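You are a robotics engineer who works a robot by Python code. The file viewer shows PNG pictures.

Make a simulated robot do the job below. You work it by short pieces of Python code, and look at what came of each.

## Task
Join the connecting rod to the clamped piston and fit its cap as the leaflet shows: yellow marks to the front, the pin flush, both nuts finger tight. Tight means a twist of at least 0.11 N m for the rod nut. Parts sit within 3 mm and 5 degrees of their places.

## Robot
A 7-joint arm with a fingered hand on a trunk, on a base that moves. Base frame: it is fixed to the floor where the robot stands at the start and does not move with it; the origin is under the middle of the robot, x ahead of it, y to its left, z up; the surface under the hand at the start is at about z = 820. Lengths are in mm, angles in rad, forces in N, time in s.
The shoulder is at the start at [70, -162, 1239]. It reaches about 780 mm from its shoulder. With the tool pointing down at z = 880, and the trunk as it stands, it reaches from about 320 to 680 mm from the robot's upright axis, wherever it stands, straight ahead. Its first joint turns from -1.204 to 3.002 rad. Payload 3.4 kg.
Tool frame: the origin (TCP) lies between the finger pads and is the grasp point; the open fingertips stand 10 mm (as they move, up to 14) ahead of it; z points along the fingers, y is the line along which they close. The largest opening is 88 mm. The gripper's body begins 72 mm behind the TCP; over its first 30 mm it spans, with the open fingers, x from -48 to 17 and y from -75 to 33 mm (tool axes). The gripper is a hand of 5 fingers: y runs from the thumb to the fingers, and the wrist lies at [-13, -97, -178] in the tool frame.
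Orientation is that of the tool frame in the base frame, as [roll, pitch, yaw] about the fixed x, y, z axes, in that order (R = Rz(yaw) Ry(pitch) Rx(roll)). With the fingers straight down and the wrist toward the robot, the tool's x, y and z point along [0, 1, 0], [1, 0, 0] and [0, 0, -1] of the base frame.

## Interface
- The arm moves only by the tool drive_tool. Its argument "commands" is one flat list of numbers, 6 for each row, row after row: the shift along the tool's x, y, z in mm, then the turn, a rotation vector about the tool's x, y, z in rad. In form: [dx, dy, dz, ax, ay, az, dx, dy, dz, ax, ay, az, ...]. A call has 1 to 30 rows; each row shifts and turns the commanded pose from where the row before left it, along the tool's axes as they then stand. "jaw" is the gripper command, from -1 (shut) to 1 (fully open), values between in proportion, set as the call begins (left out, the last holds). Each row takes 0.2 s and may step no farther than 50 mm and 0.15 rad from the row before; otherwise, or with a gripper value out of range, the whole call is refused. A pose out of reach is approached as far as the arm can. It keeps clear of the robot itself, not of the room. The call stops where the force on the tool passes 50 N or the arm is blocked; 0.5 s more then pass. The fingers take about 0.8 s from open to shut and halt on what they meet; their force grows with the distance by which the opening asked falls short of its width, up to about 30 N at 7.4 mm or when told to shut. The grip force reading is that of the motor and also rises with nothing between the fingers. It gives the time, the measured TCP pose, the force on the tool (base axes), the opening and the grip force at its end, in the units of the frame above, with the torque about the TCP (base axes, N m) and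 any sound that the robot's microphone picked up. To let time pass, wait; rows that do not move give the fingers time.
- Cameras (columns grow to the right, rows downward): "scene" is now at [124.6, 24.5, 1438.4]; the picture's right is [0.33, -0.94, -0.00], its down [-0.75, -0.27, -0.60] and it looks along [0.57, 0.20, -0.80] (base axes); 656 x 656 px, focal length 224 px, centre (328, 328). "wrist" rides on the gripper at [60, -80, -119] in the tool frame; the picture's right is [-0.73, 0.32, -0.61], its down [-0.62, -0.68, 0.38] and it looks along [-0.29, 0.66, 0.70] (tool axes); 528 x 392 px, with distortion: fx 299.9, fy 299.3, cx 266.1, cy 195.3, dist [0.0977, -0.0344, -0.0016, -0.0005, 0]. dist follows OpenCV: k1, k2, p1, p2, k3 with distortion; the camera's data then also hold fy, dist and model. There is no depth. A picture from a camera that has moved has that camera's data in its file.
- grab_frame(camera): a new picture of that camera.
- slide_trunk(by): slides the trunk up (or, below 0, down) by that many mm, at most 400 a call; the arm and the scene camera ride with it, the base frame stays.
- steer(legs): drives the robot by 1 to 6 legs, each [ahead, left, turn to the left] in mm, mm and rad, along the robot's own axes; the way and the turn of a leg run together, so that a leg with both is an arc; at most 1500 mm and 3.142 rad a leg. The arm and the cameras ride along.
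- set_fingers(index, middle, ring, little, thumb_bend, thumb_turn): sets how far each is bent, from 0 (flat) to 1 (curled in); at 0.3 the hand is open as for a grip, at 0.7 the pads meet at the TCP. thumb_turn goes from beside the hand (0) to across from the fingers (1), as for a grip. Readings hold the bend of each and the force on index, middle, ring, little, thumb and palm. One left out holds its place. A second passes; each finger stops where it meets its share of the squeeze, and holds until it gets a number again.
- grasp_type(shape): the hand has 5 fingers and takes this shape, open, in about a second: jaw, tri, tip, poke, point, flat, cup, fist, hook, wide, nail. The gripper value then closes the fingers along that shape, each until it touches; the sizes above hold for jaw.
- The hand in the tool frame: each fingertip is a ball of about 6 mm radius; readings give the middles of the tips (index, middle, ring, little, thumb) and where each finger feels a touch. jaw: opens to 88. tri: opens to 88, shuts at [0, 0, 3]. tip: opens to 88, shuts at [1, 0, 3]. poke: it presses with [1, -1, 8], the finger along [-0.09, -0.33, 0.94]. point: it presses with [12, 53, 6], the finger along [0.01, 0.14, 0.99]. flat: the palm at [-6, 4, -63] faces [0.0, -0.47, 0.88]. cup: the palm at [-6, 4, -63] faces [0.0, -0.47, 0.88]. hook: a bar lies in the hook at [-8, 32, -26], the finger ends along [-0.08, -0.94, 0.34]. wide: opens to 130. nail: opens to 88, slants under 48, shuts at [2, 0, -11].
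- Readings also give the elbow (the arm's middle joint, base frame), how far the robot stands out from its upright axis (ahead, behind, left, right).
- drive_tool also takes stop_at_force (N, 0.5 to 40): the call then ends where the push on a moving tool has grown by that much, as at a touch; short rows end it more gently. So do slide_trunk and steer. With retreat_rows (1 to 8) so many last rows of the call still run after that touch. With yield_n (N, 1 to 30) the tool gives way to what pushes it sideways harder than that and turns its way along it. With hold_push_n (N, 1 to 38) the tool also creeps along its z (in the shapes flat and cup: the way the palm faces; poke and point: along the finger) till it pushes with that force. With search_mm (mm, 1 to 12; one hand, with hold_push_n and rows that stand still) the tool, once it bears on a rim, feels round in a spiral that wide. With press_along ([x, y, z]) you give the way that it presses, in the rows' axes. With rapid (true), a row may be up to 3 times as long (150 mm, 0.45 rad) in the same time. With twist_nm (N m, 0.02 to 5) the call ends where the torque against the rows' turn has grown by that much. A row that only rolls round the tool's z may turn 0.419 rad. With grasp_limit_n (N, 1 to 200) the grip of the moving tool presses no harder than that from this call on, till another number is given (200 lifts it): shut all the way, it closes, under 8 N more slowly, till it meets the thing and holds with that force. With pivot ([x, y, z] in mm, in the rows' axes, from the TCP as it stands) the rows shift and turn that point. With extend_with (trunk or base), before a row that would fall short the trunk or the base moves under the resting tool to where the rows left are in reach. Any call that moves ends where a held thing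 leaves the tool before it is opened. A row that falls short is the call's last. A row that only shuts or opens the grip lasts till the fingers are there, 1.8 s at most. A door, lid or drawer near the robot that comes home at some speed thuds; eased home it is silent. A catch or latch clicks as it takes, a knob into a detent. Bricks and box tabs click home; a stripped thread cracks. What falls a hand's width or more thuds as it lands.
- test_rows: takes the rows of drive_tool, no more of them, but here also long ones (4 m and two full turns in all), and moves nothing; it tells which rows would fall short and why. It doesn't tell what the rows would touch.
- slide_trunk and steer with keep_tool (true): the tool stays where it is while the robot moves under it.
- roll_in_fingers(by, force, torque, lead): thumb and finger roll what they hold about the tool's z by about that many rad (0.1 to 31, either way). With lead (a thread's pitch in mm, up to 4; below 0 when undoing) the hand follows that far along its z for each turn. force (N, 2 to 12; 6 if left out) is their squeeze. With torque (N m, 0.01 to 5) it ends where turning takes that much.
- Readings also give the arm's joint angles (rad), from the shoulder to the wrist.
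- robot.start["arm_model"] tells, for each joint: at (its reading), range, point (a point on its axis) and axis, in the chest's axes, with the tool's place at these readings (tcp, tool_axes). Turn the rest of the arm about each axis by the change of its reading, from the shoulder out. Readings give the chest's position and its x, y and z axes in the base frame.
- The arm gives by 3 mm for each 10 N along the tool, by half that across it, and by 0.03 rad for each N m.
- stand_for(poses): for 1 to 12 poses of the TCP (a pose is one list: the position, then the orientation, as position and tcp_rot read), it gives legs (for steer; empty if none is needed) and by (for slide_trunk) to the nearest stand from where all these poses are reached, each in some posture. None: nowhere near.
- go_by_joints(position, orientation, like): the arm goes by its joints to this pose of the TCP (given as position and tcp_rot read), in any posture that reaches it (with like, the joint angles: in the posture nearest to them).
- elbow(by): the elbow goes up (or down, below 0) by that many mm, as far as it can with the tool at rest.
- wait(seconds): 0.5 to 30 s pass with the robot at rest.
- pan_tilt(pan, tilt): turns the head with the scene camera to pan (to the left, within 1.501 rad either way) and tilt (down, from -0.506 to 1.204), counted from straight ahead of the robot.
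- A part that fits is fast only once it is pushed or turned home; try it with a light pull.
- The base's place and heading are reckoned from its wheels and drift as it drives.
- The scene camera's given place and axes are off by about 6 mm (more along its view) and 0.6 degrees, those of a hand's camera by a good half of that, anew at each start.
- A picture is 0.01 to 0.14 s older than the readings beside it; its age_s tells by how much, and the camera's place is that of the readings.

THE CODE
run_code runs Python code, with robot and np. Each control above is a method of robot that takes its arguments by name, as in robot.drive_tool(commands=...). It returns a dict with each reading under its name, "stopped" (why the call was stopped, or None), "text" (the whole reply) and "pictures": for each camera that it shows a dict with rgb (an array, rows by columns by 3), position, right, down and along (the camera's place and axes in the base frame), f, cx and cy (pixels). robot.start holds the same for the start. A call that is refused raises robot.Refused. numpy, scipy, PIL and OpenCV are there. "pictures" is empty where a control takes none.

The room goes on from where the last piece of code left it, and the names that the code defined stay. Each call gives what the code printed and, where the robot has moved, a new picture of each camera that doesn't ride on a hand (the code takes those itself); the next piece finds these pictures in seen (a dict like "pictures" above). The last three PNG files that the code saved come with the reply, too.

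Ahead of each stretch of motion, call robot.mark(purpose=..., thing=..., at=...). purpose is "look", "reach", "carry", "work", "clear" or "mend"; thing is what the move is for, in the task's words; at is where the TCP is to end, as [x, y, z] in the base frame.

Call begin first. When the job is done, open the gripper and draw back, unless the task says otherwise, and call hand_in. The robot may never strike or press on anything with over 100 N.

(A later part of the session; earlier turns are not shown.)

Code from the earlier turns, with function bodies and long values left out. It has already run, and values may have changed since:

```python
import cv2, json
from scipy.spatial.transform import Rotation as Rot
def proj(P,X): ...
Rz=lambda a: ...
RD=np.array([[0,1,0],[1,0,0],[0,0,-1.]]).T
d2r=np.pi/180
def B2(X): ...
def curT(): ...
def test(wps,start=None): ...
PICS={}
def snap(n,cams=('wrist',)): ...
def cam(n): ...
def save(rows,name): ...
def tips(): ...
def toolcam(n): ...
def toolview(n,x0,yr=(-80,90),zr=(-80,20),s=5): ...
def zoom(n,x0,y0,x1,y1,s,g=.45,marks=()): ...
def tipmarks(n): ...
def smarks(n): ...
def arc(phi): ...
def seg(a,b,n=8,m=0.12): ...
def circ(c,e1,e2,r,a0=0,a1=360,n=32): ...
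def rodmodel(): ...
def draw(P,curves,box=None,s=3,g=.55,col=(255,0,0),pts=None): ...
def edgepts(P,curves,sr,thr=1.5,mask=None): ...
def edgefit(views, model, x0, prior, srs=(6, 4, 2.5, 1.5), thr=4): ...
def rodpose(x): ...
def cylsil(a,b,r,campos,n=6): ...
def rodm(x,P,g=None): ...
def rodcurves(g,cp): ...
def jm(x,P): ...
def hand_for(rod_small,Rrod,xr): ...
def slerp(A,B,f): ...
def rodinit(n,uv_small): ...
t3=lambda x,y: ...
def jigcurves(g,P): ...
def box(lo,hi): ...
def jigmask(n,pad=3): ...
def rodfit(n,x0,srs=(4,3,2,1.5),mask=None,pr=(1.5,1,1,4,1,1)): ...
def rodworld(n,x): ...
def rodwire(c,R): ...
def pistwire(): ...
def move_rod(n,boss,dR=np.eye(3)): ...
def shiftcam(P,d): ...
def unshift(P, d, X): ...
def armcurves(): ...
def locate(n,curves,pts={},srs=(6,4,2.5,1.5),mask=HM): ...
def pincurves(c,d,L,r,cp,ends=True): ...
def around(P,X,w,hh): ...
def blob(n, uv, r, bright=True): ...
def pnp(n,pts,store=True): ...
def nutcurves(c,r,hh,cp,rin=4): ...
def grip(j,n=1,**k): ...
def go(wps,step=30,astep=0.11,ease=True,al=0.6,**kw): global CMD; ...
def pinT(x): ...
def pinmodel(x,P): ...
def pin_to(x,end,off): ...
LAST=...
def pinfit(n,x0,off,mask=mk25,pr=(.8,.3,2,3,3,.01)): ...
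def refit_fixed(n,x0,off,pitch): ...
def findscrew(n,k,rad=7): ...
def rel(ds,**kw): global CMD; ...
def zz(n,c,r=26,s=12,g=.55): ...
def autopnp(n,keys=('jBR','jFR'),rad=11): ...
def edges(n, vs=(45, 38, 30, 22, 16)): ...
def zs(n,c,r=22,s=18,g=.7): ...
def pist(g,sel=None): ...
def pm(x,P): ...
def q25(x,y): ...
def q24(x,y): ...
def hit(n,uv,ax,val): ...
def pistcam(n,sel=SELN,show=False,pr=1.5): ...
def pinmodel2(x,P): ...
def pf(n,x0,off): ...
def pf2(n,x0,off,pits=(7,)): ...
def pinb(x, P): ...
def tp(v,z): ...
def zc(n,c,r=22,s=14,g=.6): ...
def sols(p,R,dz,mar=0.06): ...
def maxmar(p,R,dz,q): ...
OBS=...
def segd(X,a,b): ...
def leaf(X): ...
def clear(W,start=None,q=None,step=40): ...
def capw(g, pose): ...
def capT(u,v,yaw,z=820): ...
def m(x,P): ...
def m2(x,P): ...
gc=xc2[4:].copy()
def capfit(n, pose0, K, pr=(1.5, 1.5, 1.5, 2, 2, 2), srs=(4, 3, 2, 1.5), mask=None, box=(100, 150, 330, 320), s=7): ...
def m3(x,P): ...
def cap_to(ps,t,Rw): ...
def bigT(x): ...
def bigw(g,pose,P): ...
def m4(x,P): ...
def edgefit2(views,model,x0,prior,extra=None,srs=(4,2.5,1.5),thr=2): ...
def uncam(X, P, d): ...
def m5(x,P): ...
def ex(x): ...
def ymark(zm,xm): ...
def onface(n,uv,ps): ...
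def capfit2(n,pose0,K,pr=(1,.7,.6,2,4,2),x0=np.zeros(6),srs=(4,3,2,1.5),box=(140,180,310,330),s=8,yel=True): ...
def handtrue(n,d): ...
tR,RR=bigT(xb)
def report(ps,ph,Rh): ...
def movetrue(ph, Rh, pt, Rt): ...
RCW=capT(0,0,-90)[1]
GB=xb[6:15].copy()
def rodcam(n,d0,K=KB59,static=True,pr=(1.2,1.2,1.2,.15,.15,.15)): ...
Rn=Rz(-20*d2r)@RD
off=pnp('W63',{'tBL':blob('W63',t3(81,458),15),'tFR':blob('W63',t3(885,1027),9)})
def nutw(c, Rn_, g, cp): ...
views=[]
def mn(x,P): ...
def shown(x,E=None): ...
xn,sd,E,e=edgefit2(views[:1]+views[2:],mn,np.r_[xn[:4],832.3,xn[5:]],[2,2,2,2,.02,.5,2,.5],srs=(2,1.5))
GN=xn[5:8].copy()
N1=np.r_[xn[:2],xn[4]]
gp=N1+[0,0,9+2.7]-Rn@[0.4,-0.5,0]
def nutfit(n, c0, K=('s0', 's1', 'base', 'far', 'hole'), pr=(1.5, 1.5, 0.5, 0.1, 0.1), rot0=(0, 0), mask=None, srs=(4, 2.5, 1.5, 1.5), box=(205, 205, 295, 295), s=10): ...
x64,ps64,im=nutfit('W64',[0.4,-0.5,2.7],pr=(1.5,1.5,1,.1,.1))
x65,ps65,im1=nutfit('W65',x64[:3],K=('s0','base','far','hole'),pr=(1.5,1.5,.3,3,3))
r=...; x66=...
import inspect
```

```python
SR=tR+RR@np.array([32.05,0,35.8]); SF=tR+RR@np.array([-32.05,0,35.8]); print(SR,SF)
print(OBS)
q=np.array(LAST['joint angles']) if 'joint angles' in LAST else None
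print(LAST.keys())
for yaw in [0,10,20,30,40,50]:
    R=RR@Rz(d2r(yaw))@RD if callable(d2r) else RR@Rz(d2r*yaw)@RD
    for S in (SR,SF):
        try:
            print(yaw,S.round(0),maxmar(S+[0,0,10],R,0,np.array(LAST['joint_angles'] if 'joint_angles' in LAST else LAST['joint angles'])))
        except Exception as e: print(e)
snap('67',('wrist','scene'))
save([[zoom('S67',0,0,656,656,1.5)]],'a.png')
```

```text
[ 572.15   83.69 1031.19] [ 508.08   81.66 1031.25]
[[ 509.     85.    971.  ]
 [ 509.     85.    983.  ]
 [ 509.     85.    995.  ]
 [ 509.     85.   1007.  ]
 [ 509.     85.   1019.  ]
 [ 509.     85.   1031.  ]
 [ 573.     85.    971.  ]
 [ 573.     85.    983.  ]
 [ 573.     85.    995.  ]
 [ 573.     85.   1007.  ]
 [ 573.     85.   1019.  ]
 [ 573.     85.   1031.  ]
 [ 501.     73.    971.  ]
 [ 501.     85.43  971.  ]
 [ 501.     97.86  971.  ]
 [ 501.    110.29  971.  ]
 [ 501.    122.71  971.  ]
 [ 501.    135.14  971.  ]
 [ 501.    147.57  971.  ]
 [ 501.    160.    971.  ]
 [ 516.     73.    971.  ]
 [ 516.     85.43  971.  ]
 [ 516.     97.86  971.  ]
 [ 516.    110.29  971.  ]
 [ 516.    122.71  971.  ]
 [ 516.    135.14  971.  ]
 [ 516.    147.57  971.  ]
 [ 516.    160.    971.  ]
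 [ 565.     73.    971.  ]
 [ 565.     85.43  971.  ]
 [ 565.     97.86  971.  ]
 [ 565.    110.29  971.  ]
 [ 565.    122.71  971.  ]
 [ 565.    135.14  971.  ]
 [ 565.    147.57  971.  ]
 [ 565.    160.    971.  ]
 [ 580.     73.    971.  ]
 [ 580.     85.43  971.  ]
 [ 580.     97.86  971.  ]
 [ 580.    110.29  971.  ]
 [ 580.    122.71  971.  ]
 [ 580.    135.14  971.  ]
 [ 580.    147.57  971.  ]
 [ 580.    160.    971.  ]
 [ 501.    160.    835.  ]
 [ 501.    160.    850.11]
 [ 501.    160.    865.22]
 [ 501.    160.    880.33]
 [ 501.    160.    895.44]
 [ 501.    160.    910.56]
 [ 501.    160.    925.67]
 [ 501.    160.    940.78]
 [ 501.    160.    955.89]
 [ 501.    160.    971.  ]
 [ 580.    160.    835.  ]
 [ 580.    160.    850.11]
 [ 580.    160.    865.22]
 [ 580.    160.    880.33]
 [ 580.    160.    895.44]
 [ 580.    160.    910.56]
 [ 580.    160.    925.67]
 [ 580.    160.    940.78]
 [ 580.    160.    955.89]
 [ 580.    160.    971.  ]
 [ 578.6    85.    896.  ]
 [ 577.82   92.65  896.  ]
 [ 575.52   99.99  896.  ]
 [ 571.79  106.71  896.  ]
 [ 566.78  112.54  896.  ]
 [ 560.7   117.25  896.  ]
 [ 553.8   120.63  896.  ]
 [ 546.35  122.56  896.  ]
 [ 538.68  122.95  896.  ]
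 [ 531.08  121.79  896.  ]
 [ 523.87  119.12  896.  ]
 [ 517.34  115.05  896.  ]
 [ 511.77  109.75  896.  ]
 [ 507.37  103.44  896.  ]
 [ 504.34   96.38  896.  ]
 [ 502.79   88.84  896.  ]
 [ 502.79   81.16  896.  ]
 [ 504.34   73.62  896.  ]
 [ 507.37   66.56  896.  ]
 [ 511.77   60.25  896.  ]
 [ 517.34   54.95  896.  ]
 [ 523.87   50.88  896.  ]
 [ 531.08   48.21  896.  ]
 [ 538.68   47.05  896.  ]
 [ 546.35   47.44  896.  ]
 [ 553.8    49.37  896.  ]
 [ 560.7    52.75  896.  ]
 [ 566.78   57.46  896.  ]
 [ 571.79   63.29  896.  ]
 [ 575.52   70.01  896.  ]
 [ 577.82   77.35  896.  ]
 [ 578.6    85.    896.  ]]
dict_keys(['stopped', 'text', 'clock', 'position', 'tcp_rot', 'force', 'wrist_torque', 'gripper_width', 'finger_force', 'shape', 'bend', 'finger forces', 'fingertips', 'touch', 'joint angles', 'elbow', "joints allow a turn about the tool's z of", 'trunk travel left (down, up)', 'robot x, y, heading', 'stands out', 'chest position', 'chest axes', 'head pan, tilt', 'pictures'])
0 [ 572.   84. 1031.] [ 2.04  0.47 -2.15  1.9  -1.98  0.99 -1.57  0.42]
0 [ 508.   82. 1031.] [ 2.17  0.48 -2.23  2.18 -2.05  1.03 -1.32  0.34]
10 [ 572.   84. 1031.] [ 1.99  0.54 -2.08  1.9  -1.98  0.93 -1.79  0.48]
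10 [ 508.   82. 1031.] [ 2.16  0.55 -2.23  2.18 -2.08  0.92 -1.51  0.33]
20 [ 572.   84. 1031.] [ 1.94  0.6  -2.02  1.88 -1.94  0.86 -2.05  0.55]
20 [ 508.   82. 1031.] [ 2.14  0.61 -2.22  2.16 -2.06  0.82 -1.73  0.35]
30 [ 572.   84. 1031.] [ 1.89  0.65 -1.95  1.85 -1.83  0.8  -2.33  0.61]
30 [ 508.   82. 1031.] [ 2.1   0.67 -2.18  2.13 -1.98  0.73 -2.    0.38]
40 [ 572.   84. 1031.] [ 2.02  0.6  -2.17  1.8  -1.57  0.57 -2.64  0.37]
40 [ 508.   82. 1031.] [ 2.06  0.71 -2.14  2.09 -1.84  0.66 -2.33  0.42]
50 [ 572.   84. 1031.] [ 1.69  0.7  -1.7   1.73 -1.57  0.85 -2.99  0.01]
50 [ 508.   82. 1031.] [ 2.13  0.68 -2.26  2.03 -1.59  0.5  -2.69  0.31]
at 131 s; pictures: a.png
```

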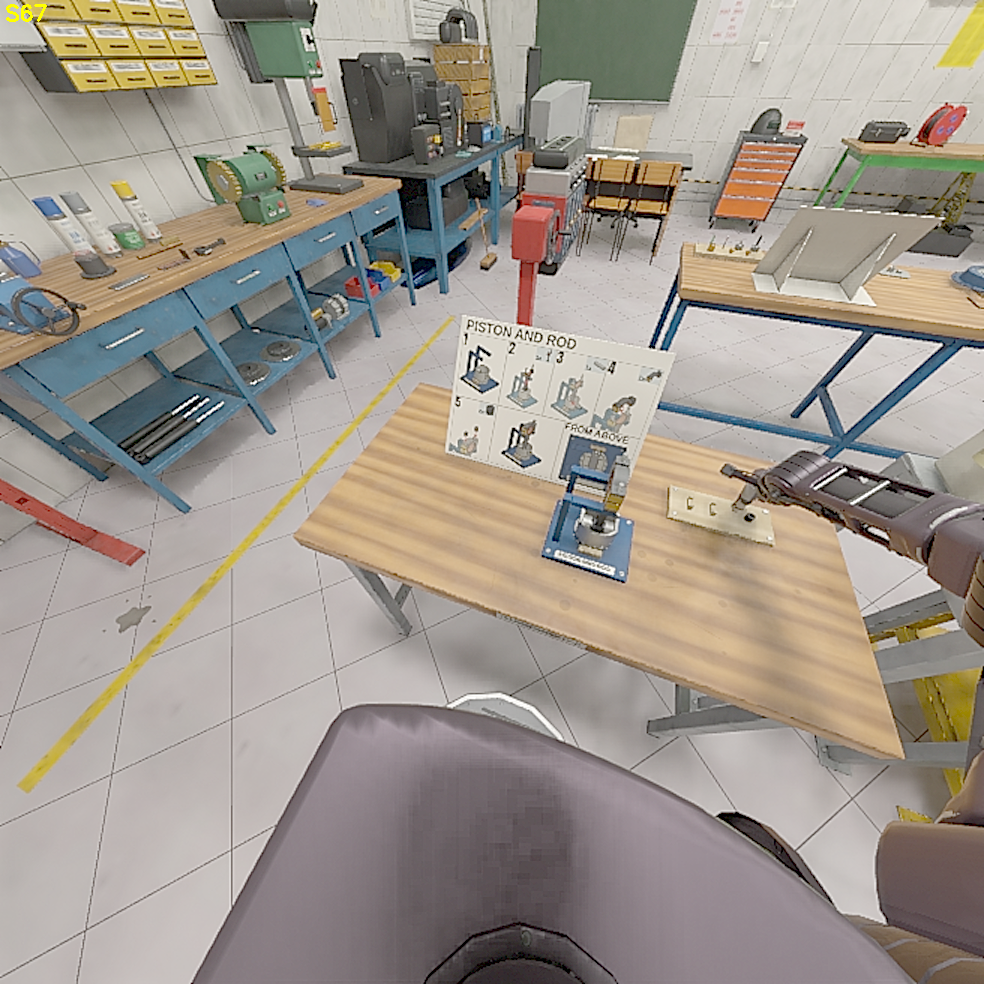

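```python
Rs=RR@Rz(d2r(20))@RD if callable(d2r) else RR@Rz(d2r*20)@RD
NT=np.array([0.4,-0.3,10.9])  # nut base in tool
def above(S,gap,R=Rs,NT=NT): return S+RR[:,2]*gap-R@NT
p0,R0=curT()
W=[(np.array([675,-160,925.]),slerp(R0,Rs,0.15)),(np.array([620,-70,1035.]),slerp(R0,Rs,0.6)),(np.array([582,35,1066.]),slerp(R0,Rs,0.95)),(above(SR,19)+[0,-6,0],Rs),(above(SR,7),Rs)]
clear(W,step=30)
test(W)
```

```text
[ 681. -166.  898.] 0.1 forearm 240 wrist 240 hand 158 leaflet 999 elbow [ 359. -217. 1193.]
[ 675. -159.  926.] 0.1 forearm 245 wrist 245 hand 159 leaflet 999 elbow [ 350. -228. 1210.]
[ 664. -142.  947.] 0.0 forearm 242 wrist 237 hand 146 leaflet 999 elbow [ 343. -236. 1224.]
[ 653. -125.  968.] 0.0 forearm 242 wrist 227 hand 139 leaflet 999 elbow [ 337. -241. 1237.]
[ 643. -107.  989.] 0.0 forearm 245 wrist 217 hand 139 leaflet 999 elbow [ 331. -245. 1248.]
[ 632.  -90. 1011.] 0.0 forearm 248 wrist 210 hand 144 leaflet 999 elbow [ 326. -248. 1259.]
[ 622.  -72. 1032.] 0.0 forearm 254 wrist 207 hand 152 leaflet 999 elbow [ 322. -249. 1270.]
[ 612.  -47. 1042.] 0.0 forearm 247 wrist 194 hand 137 leaflet 999 elbow [ 325. -244. 1276.]
[ 602.  -20. 1050.] 0.0 forearm 241 wrist 181 hand 110 leaflet 289 elbow [ 329. -238. 1282.]
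[ 592.    6. 1058.] 0.0 forearm 236 wrist 172 hand 83 leaflet 144 elbow [ 335. -229. 1288.]
[ 583.   33. 1065.] 0.0 forearm 234 wrist 166 hand 59 leaflet 135 elbow [ 341. -219. 1294.]
[ 576.   61. 1063.] 0.0 forearm 222 wrist 154 hand 33 leaflet 140 elbow [ 352. -203. 1297.]
[ 573.   83. 1049.] 0.0 forearm 203 wrist 135 hand 9 leaflet 137 elbow [ 363. -189. 1292.]
every row is in reach
fingertips at the last pose, as now bent (base frame): [[523.0, 270.0, 1046.0], [519.0, 255.0, 1098.0], [527.0, 243.0, 1104.0], [533.0, 235.0, 1108.0], [505.0, 255.0, 1047.0]]
at 131 s; pictures: scene
```

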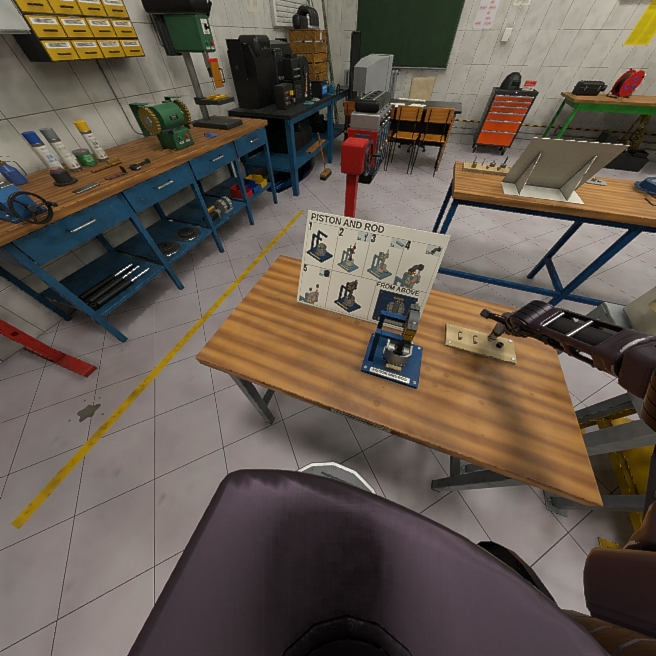

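```python
robot.mark(purpose='carry',thing='rod nut',at=B2(above(SR,0)).tolist())
CMD=None
r=go(W,step=30)
snap('68',('wrist','scene'))
P=cam('W68')
cw=capw(gc,(tR,RR@RCW)); bw=bigw(GB,(tR,RR),P)
print(cw.keys(),bw.keys())
save([[draw(P,list(cw.values())+list(bw.values()),box=(140,170,380,392),s=4),zoom('W68',140,170,380,392,4)]],'a.png')
```

```text
stop: None | pos [ 572.87   84.57 1049.4 ] rot(deg vs down) [ 0.97  0.46 21.77] | F [-0.63  0.64 -1.  ] T [-0.01 -0.01 -0.01] | w 13.2 gf 8.2 [6.9, 0.0, 0.1, 0.0, 6.9, 0.0] | q [1.946, 0.604, -1.993, 1.876, -1.899, 0.887, -2.068] chest z 1205.2 t 133.8
    touch : [[0.2, 7.0, 2.9], None, None, None, [-0.3, -9.1, 2.2]]
    joints allow a turn about the tool's z of : [1.745, -0.524]
dict_keys(['Lhole', 'Ltf', 'Ltb', 'Lto', 'Lti', 'Lbf', 'Lvo', 'Lvi', 'Rhole', 'Rtf', 'Rtb', 'Rto', 'Rti', 'Rbf', 'Rvo', 'Rvi', 'of', 'ob', 'if']) dict_keys(['Bs0', 'Bs1', 'Bt0', 'Bt1', 'Bo', 'Br', 'Bl', 'Blb', 'Brb', 'Btip', 'Bsh', 'Fs0', 'Fs1', 'Ft0', 'Ft1', 'Fo', 'Fr', 'Fl', 'Flb', 'Frb', 'Ftip', 'Fsh', 'ar', 'al'])
at 134 s; pictures: scene, a.png
```

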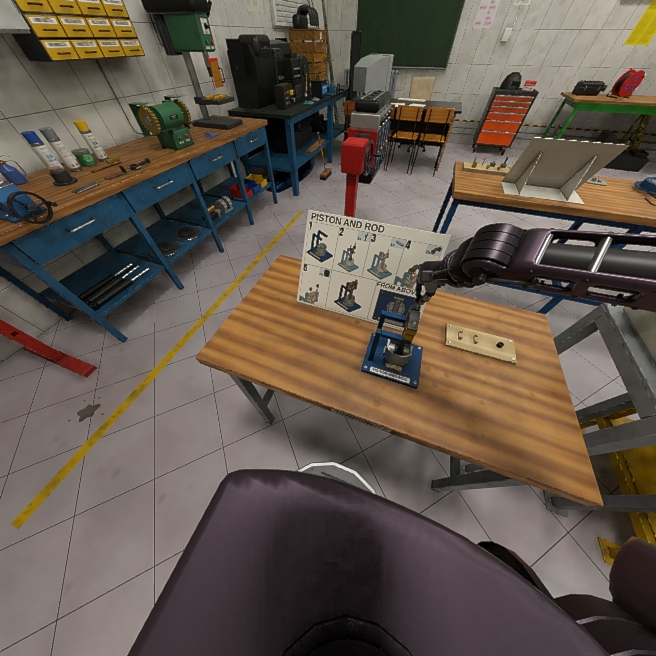

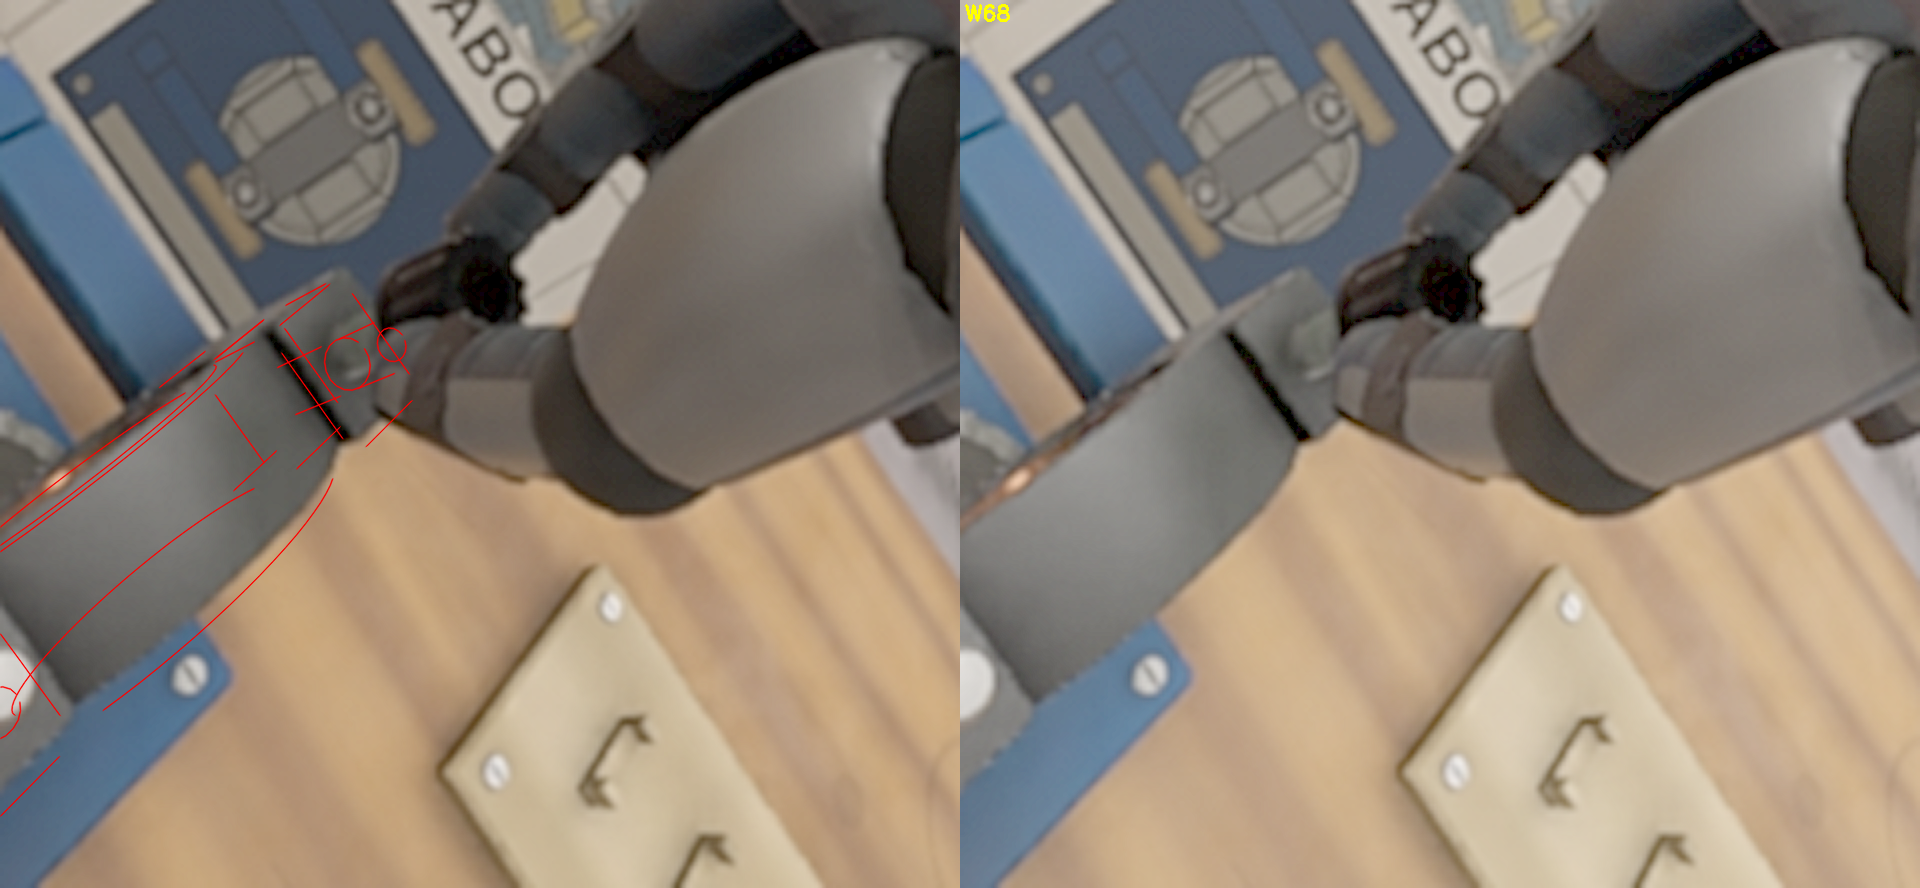

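```python
def drawlab(P,d,box,s,g=0.55):
    im=draw(P,list(d.values()),box=box,s=s,g=g).copy()
    for k,v in d.items():
        uv=proj(P,v); m=uv[len(uv)//2]
        cv2.putText(im,k,(int((m[0]-box[0]+.5)*s),int((m[1]-box[1]+.5)*s)),cv2.FONT_HERSHEY_SIMPLEX,0.45,(255,255,0),1,cv2.LINE_AA)
        e=uv[0]; cv2.circle(im,(int((e[0]-box[0]+.5)*s),int((e[1]-box[1]+.5)*s)),3,(0,255,0),-1)
    return im
box=(90,210,270,390)
print({k:len(v) for k,v in cw.items()})
save([[drawlab(P,cw,box,5.5),zoom('W68',*box,5.5)]],'a.png')
save([[zoom('W68',0,0,528,392,3)]],'b.png')
```

```text
{'Lhole': 18, 'Ltf': 6, 'Ltb': 6, 'Lto': 7, 'Lti': 7, 'Lbf': 6, 'Lvo': 5, 'Lvi': 5, 'Rhole': 18, 'Rtf': 6, 'Rtb': 6, 'Rto': 7, 'Rti': 7, 'Rbf': 6, 'Rvo': 5, 'Rvi': 5, 'of': 19, 'ob': 19, 'if': 29}
at 134 s; pictures: a.png, b.png
```

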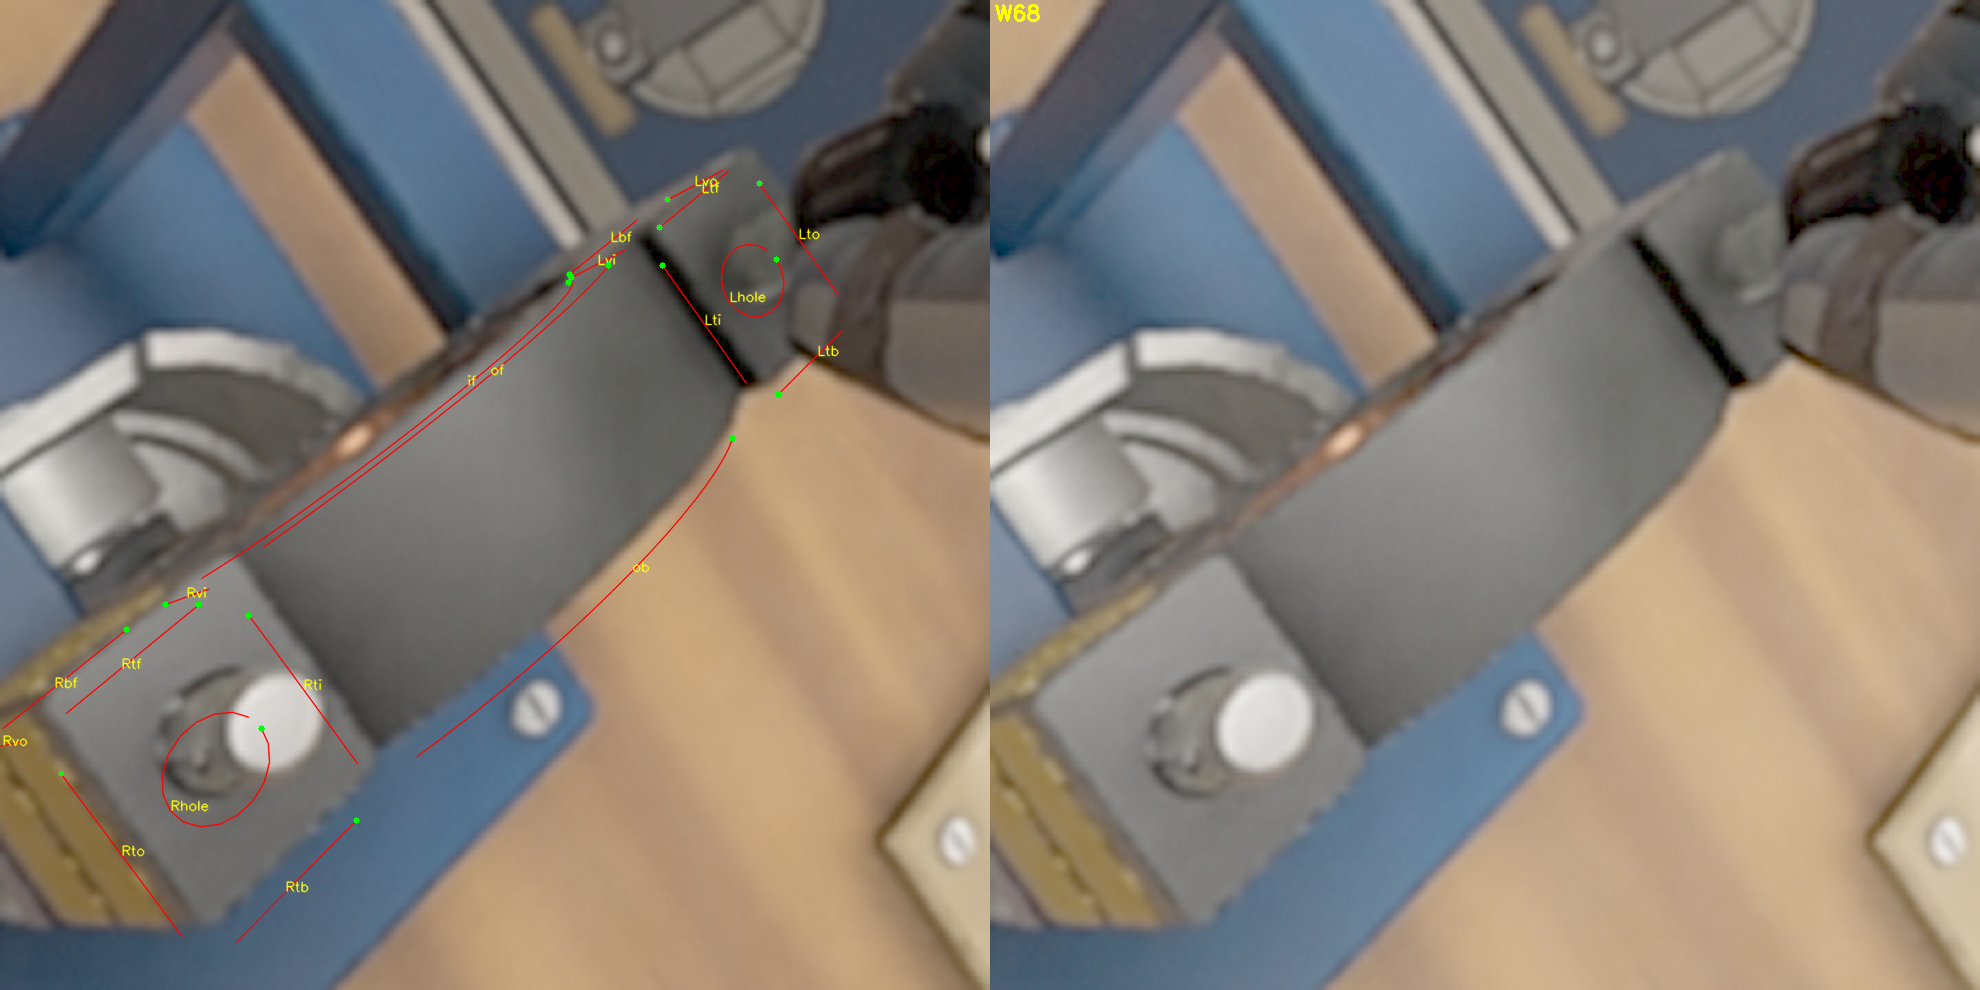

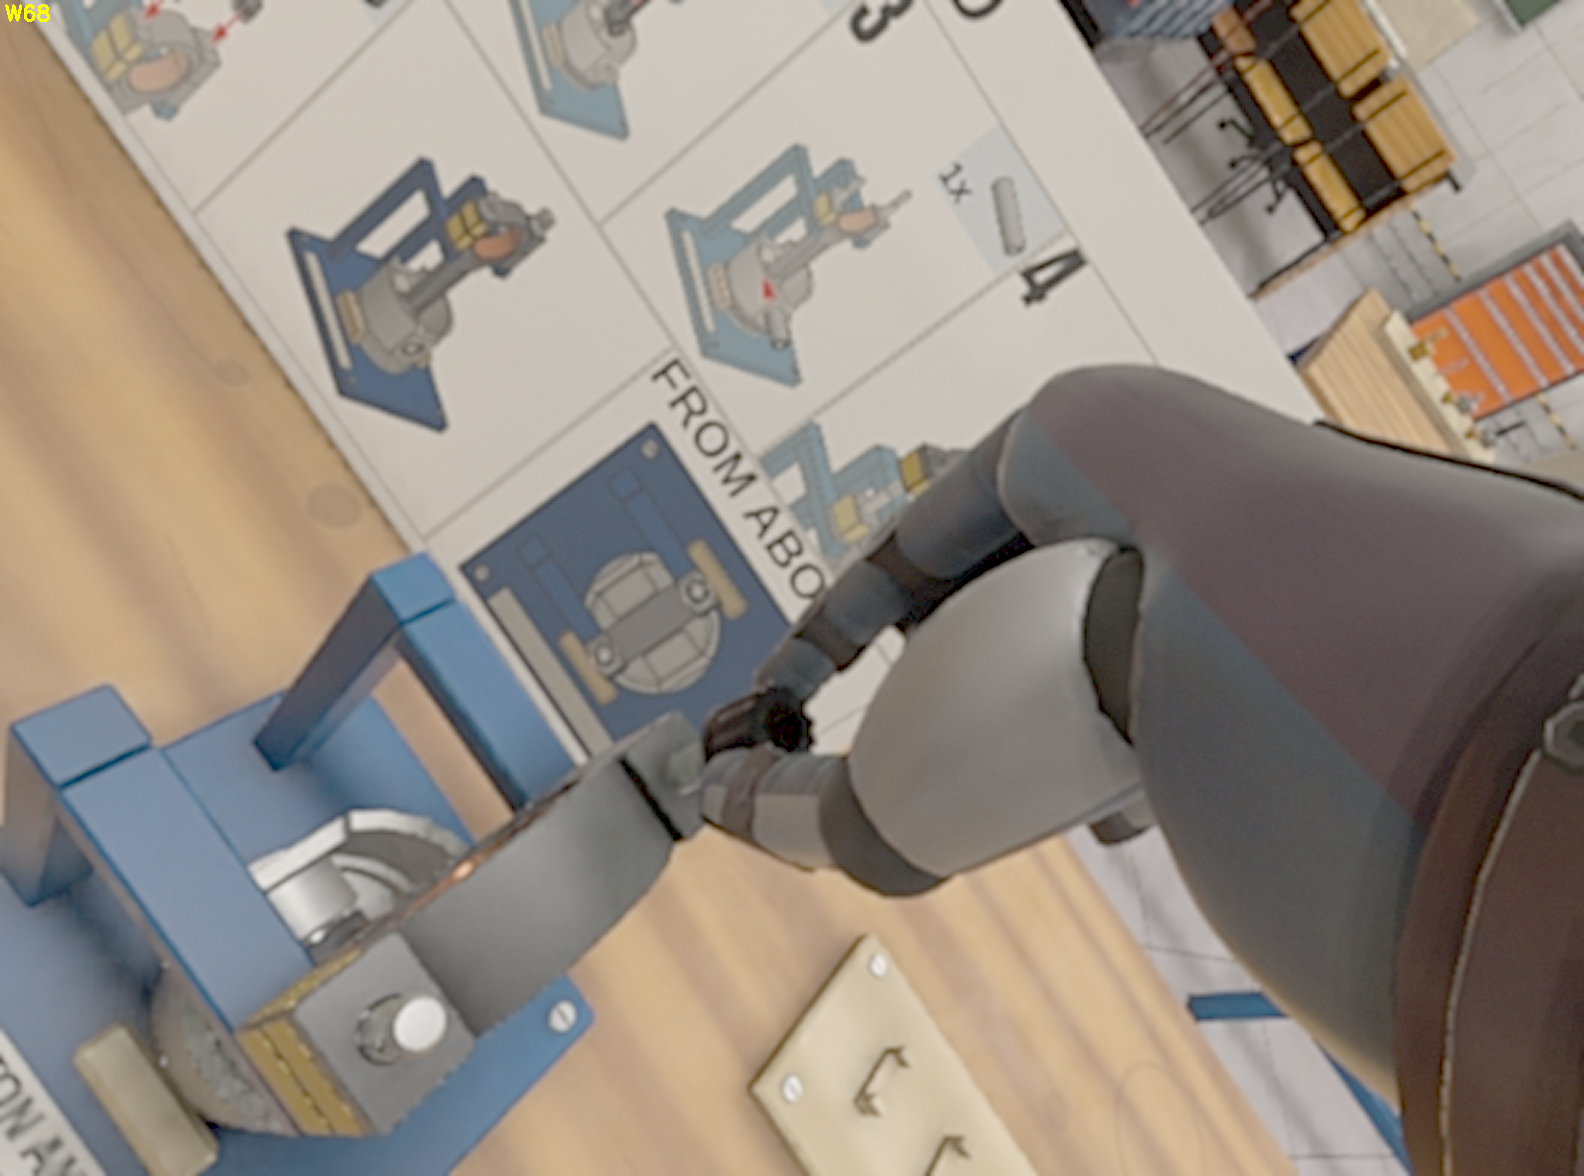

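```python
print({k:(type(v),getattr(v,'shape',None)) for k,v in P.items()})
from scipy.ndimage import map_coordinates, gaussian_filter
from scipy.optimize import least_squares as LSQ
def myedges(img,uv,sr):
    t=np.gradient(uv,axis=0); t/=np.linalg.norm(t,axis=1)[:,None]+1e-9
    nrm=np.c_[-t[:,1],t[:,0]]
    ss=np.arange(-sr,sr+.01,0.1); out=[]
    for p,n_ in zip(uv,nrm):
        prof=np.zeros((len(ss),3))
        for o in (-1,0,1):
            q_=p+o*np.array([n_[1],-n_[0]])
            def S(d):
                xy=q_[None]+(ss+d)[:,None]*n_[None]
                return np.stack([map_coordinates(img[...,c],[xy[:,1],xy[:,0]],order=1,mode='nearest') for c in range(3)],1)
            prof+=S(.5)-S(-.5)
        g=np.linalg.norm(prof,axis=1)/3
        w=g*np.exp(-0.5*(ss/(sr*0.9))**2)
        i=int(np.argmax(w)); 
        # climb to the local max of g
        while 0<i<len(ss)-1 and max(g[i-1],g[i+1])>g[i]: i+=1 if g[i+1]>g[i-1] else -1
        ok=0<i<len(ss)-1
        out.append((p+ss[i]*n_,n_,g[i] if ok else 0))
    return out
def camfit(n,curves,d0=np.zeros(6),pr=(1.5,1.5,1.5,.2,.2,.2),srs=(4,2.5,1.5,1.5),thr=4,P0=None,mask=None):
    P0=P0 or cam(n); img=gaussian_filter(PICS[n]['rgb'].astype(float),(0.5,0.5,0))
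    d=np.array(d0,float)
    for sr in srs:
        Pc=shiftcam(P0,d); X=[];E=[];Nn=[];Kk=[]
        for k,v in curves.items():
            uv=proj(Pc,v)
            for x,(e,n_,g) in zip(v,myedges(img,uv,sr)):
                if g>thr and 2<e[0]<525 and 2<e[1]<389 and not (mask and mask(e)): X.append(x);E.append(e);Nn.append(n_);Kk.append(k)
        X,E,Nn=map(np.array,(X,E,Nn))
        f=lambda d:np.r_[((proj(shiftcam(P0,d),X)-E)*Nn).sum(1)/0.5,d/np.array(pr)]
        s=LSQ(f,d,loss='soft_l1'); d=s.x
    res=s.fun[:len(X)]*0.5
    print('d',d.round(2),'sd',np.sqrt(np.diag(np.linalg.inv(s.jac.T@s.jac))).round(2),'n',len(X),'med',np.median(abs(res)).round(2))
    print({k:round(float(np.mean(res[np.array(Kk)==k])),2) for k in dict.fromkeys(Kk)})
    return d
def ringw(c,r,R=RR,n=24):
    a=np.linspace(0,2*np.pi,n,endpoint=False); return c+(R@np.c_[r*np.cos(a),r*np.sin(a),0*a].T).T
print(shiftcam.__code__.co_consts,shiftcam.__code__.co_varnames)
C={k:cw[k] for k in ['Rtb','Rto','Rtf','Rti','ob']}
C['Ltb']=cw['Ltb'][:3]; C['Lto']=cw['Lto'][:2]; C['Lvo']=cw['Lvo']; C['Rhole']=cw['Rhole'][3:11]
C['Ft']=ringw(SF,2.8)
# coarse start from the tip
uvF=proj(P,[SF]); print(uvF)
for d0 in ([0,-2,0,0,0,0],):
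    d=camfit('W68',C,d0)
Pc=shiftcam(P,d)
save([[drawlab(Pc,{**cw,'Ft':C['Ft'],'Bt':ringw(SR,2.8)},box,5.5),zoom('W68',*box,5.5)]],'a.png')
```

```text
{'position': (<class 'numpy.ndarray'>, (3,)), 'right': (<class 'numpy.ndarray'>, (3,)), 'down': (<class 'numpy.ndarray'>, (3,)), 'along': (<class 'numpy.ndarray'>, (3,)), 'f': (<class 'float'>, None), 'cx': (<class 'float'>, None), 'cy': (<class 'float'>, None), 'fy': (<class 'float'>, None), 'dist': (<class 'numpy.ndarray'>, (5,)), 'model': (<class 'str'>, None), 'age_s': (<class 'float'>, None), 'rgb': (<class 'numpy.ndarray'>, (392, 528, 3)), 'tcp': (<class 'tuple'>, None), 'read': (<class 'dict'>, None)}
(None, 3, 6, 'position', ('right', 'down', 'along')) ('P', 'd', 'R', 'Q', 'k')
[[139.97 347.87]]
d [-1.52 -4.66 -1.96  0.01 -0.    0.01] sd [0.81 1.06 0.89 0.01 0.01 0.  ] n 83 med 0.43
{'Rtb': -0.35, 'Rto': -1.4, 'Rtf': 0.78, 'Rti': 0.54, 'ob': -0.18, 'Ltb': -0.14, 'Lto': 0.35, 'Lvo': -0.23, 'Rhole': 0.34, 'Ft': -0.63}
at 134 s; pictures: a.png
```

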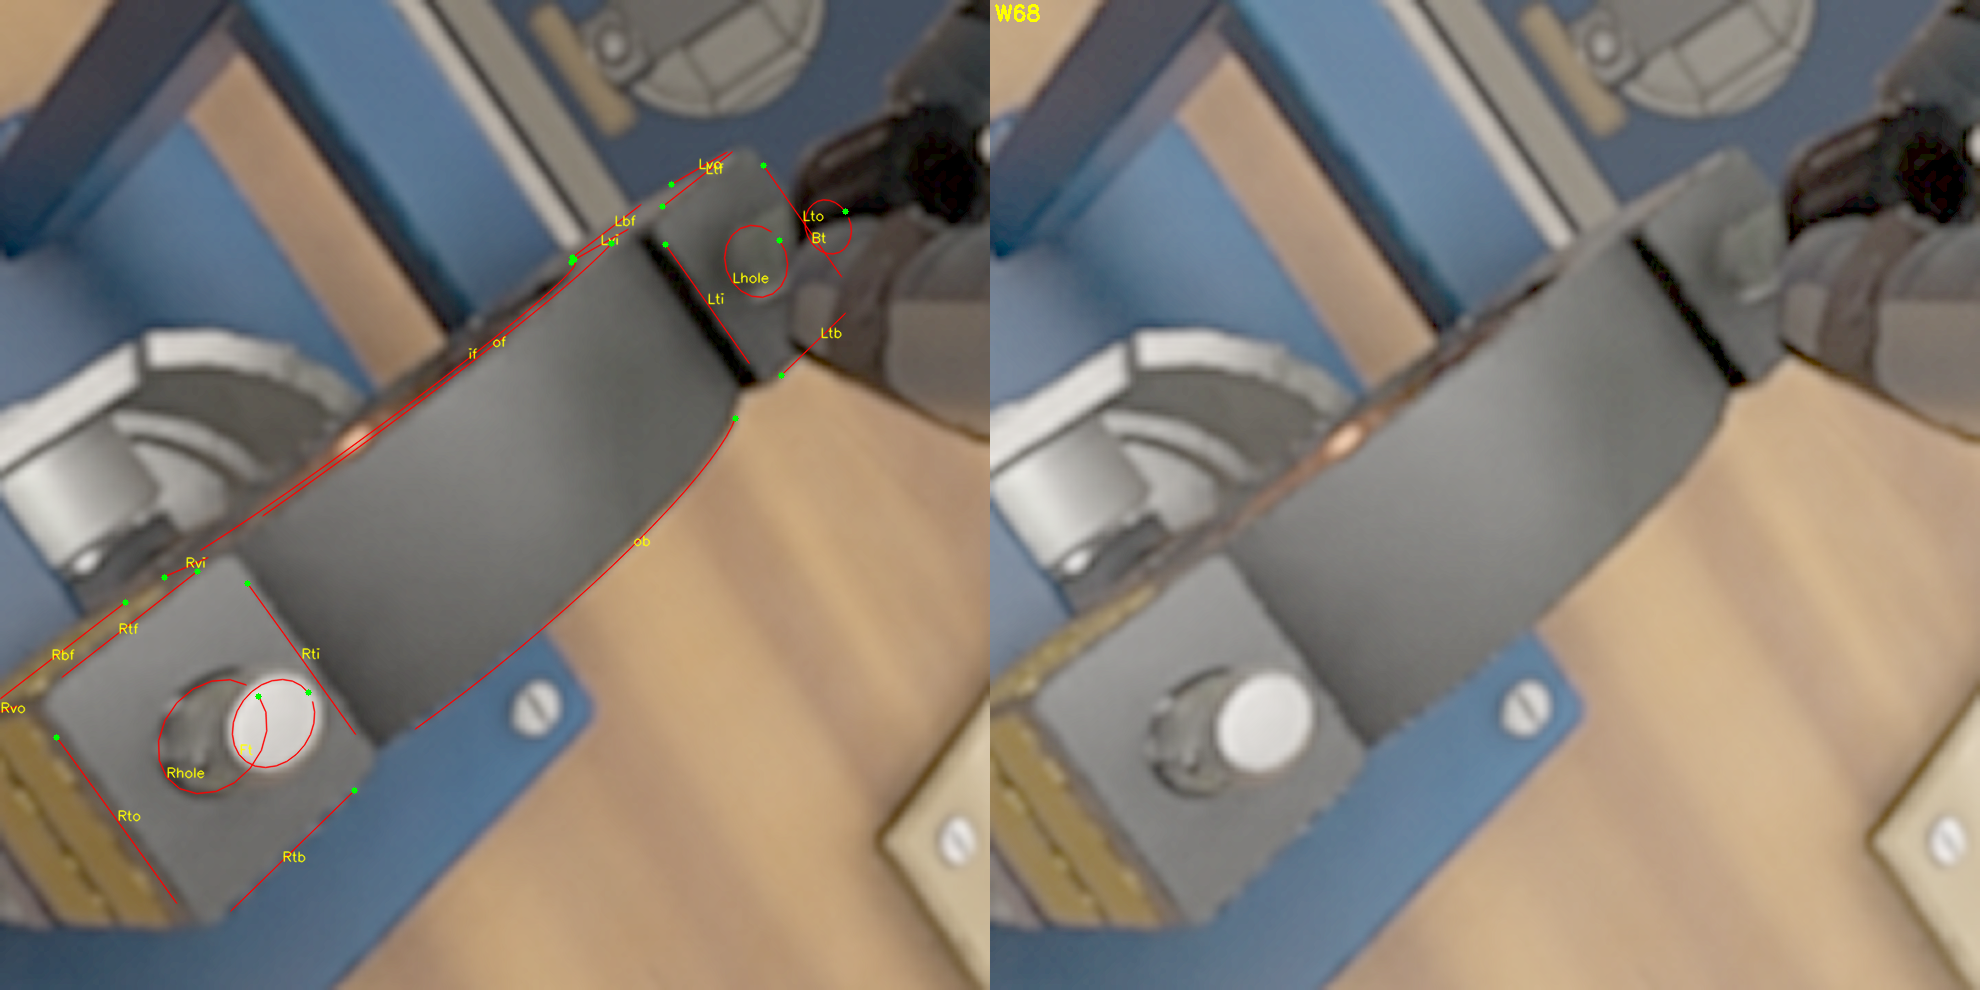

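```python
C={k:cw[k] for k in ['Rtb','Rtf','Rti','ob','of']}
C['Ltb']=cw['Ltb'][:2]; C['Lto']=cw['Lto'][:2]; C['Lvo']=cw['Lvo']; C['Rhole']=cw['Rhole'][3:11]
C['Ft']=ringw(SF,3.15)
for pr in [(1.5,1.5,1.5,.003,.003,.003),(3,3,3,.008,.008,.008)]:
    d=camfit('W68',C,[0,-2.3,0,0,0,0],pr=pr,srs=(2.5,2,1.5))
    Pc=shiftcam(P,d)
    # hand pose that goes with this camera
    ph,Rh=curT(); dR=Rot.from_rotvec(d[3:]).as_matrix()
    pht=Pc['position']+dR@(ph-P['position']); Rht=dR@Rh
    print('nut base',pht+Rht@NT,'rel stud',RR.T@(pht+Rht@NT-SR))
save([[drawlab(Pc,{**cw,'Ft':C['Ft'],'Bt':ringw(SR,3.15)},box,5.5),zoom('W68',*box,5.5)]],'a.png')
o=nutfit('W68',x66[:3],K=('s1','base','far','hole'))
print(type(o),len(o)); print(x66)
```

```text
d [-0.32 -3.01  0.88  0.    0.01  0.01] sd [0.63 0.57 0.65 0.   0.   0.  ] n 95 med 0.23
{'Rtb': -0.05, 'Rtf': 0.29, 'Rti': 0.25, 'ob': 0.0, 'of': -0.05, 'Ltb': -0.16, 'Lto': 0.45, 'Lvo': -0.08, 'Rhole': 0.63, 'Ft': 0.18}
nut base [ 570.96   83.6  1038.37] rel stud [-1.2   0.07  7.18]
d [ 0.62 -3.69  1.87  0.01  0.02  0.01] sd [0.68 0.73 0.66 0.01 0.   0.  ] n 95 med 0.18
{'Rtb': -0.1, 'Rtf': 0.1, 'Rti': 0.02, 'ob': 0.01, 'of': -0.08, 'Ltb': -0.14, 'Lto': 0.26, 'Lvo': 0.02, 'Rhole': 0.4, 'Ft': 0.15}
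nut base [ 570.88   83.51 1038.55] rel stud [-1.29 -0.02  7.36]
W68 nut in tool [ 0.72 -0.33  1.41  0.01  0.02] [0.2  0.31 0.43 0.1  0.1 ] 0.32
<class 'tuple'> 3
[ 0.47 -0.41  1.78  0.93  2.21]
at 134 s; pictures: a.png
```

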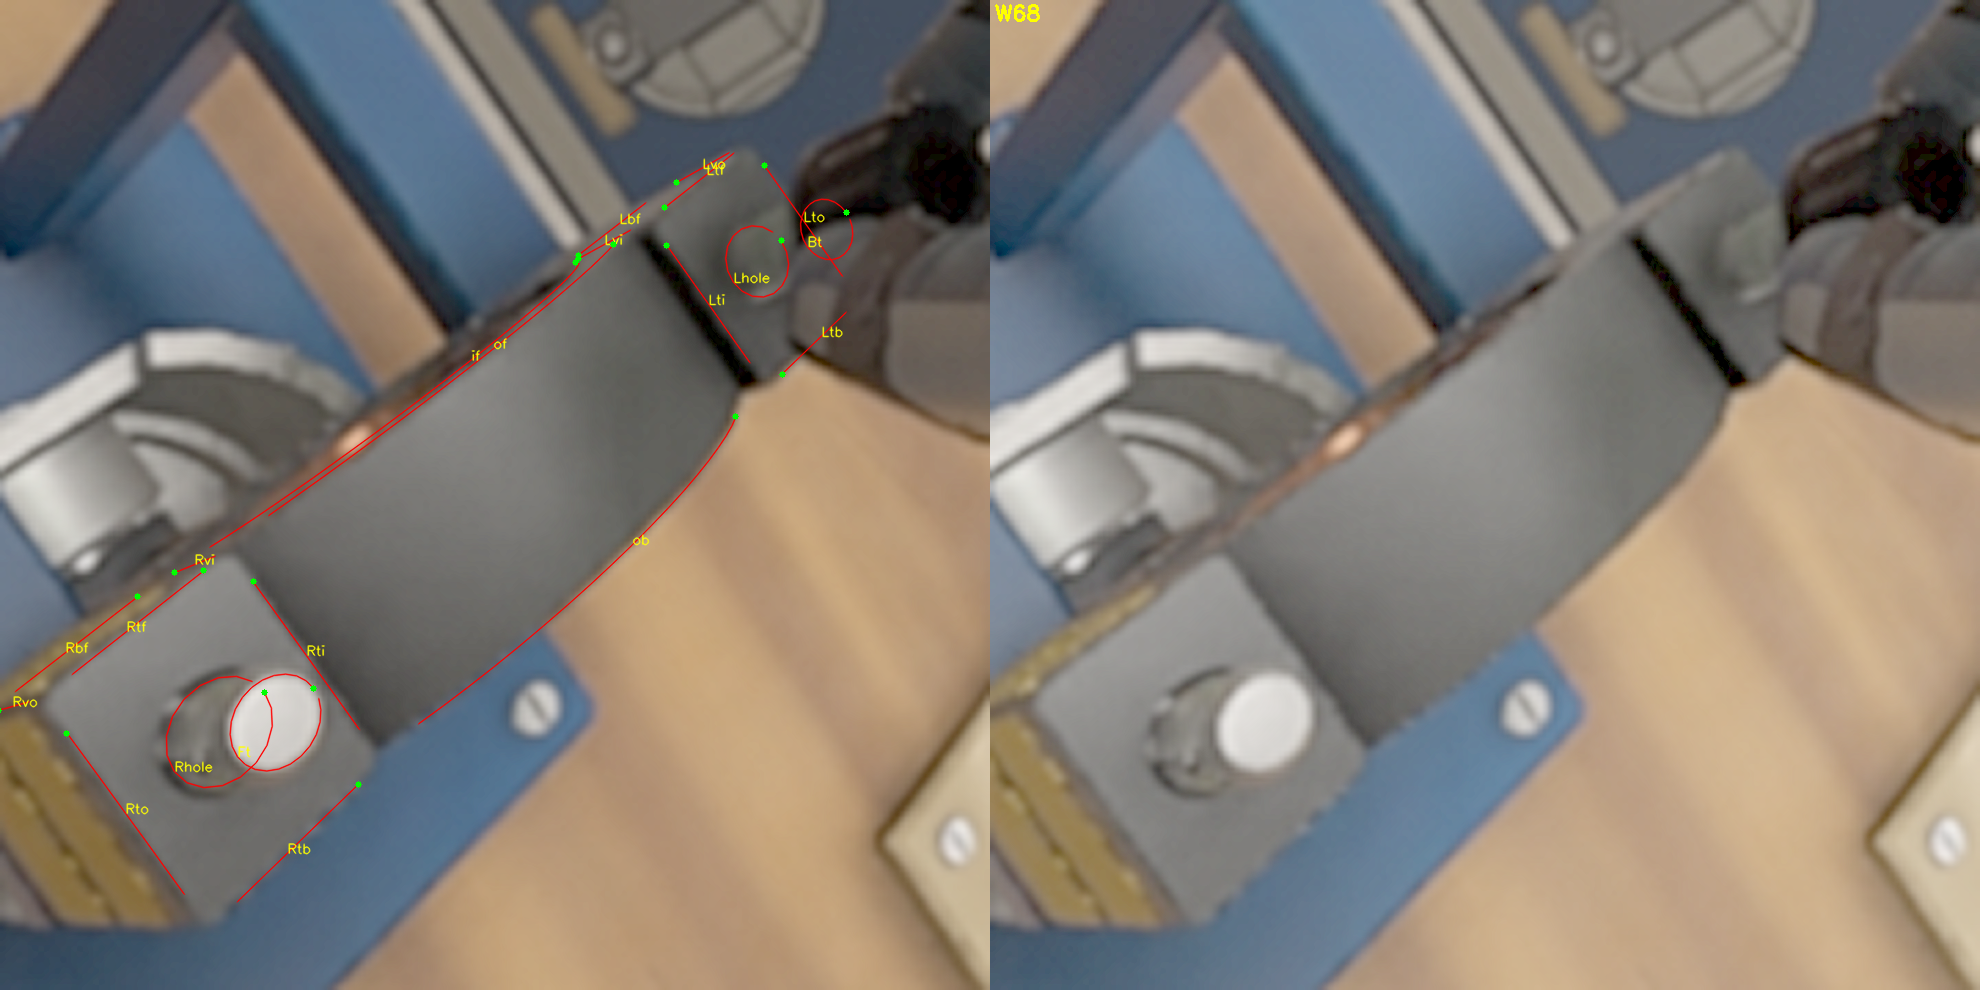

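```python
ax=RR[:,2]
ds=[np.array([1.2,-0.1,0])-2.5*ax,-2.5*ax]+[-1.2*ax]*6
r=rel(ds,stop_at_force=2.5)
snap('69',('wrist','scene'))
P=cam('W69')
d=camfit('W69',C,[0,-2.6,0.5,0,0.005,0.005],pr=(2,2,2,.005,.005,.005),srs=(3,2,1.5))
def nutrel(n,d,S,NT=NT):
    P=cam(n); Pc=shiftcam(P,d); ph,Rh=curT(); dR=Rot.from_rotvec(d[3:]).as_matrix()
    pht=Pc['position']+dR@(ph-P['position']); Rht=dR@Rh
    v=RR.T@(pht+Rht@NT-S); print('nut base rel stud',v.round(2)); return v
nutrel('W69',d,SR)
Pc=shiftcam(P,d)
o=nutfit('W69',x66[:3],K=('s1','base','far','hole'))
box=(180,205,300,325)
save([[drawlab(Pc,{**cw,'Bt':ringw(SR,3.15)},box,8),zoom('W69',*box,8)]],'a.png')
```

```text
stop: None | pos [ 575.05   84.15 1036.7 ] rot(deg vs down) [ 0.97  0.46 21.77] | F [-0.32  0.   -0.4 ] T [-0.02  0.01  0.01] | w 13.5 gf 8.1 [6.9, 0.1, 0.0, 0.0, 7.1, 0.0] | q [1.918, 0.602, -2.0, 1.873, -1.936, 0.873, -2.053] chest z 1205.2 t 135.7
    touch : [[0.4, 7.1, 3.3], None, None, None, [0.7, -8.4, 2.6]]
    joints allow a turn about the tool's z of : [1.745, -0.524]
d [ 1.53 -3.52  1.26  0.01  0.02  0.01] sd [0.99 0.82 0.82 0.01 0.01 0.  ] n 72 med 0.47
{'Rtb': -0.08, 'Rtf': 0.38, 'Rti': -0.53, 'ob': -0.11, 'of': -0.09, 'Ltb': -1.37, 'Lto': 0.44, 'Lvo': -0.18, 'Rhole': 0.12, 'Ft': -0.02}
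nut base rel stud [ 1.39 -0.86 -6.19]
W69 nut in tool [ 1.03 -0.36  1.37  0.01  0.02] [0.2  0.31 0.43 0.1  0.1 ] 0.33
at 136 s; pictures: scene, a.png
```

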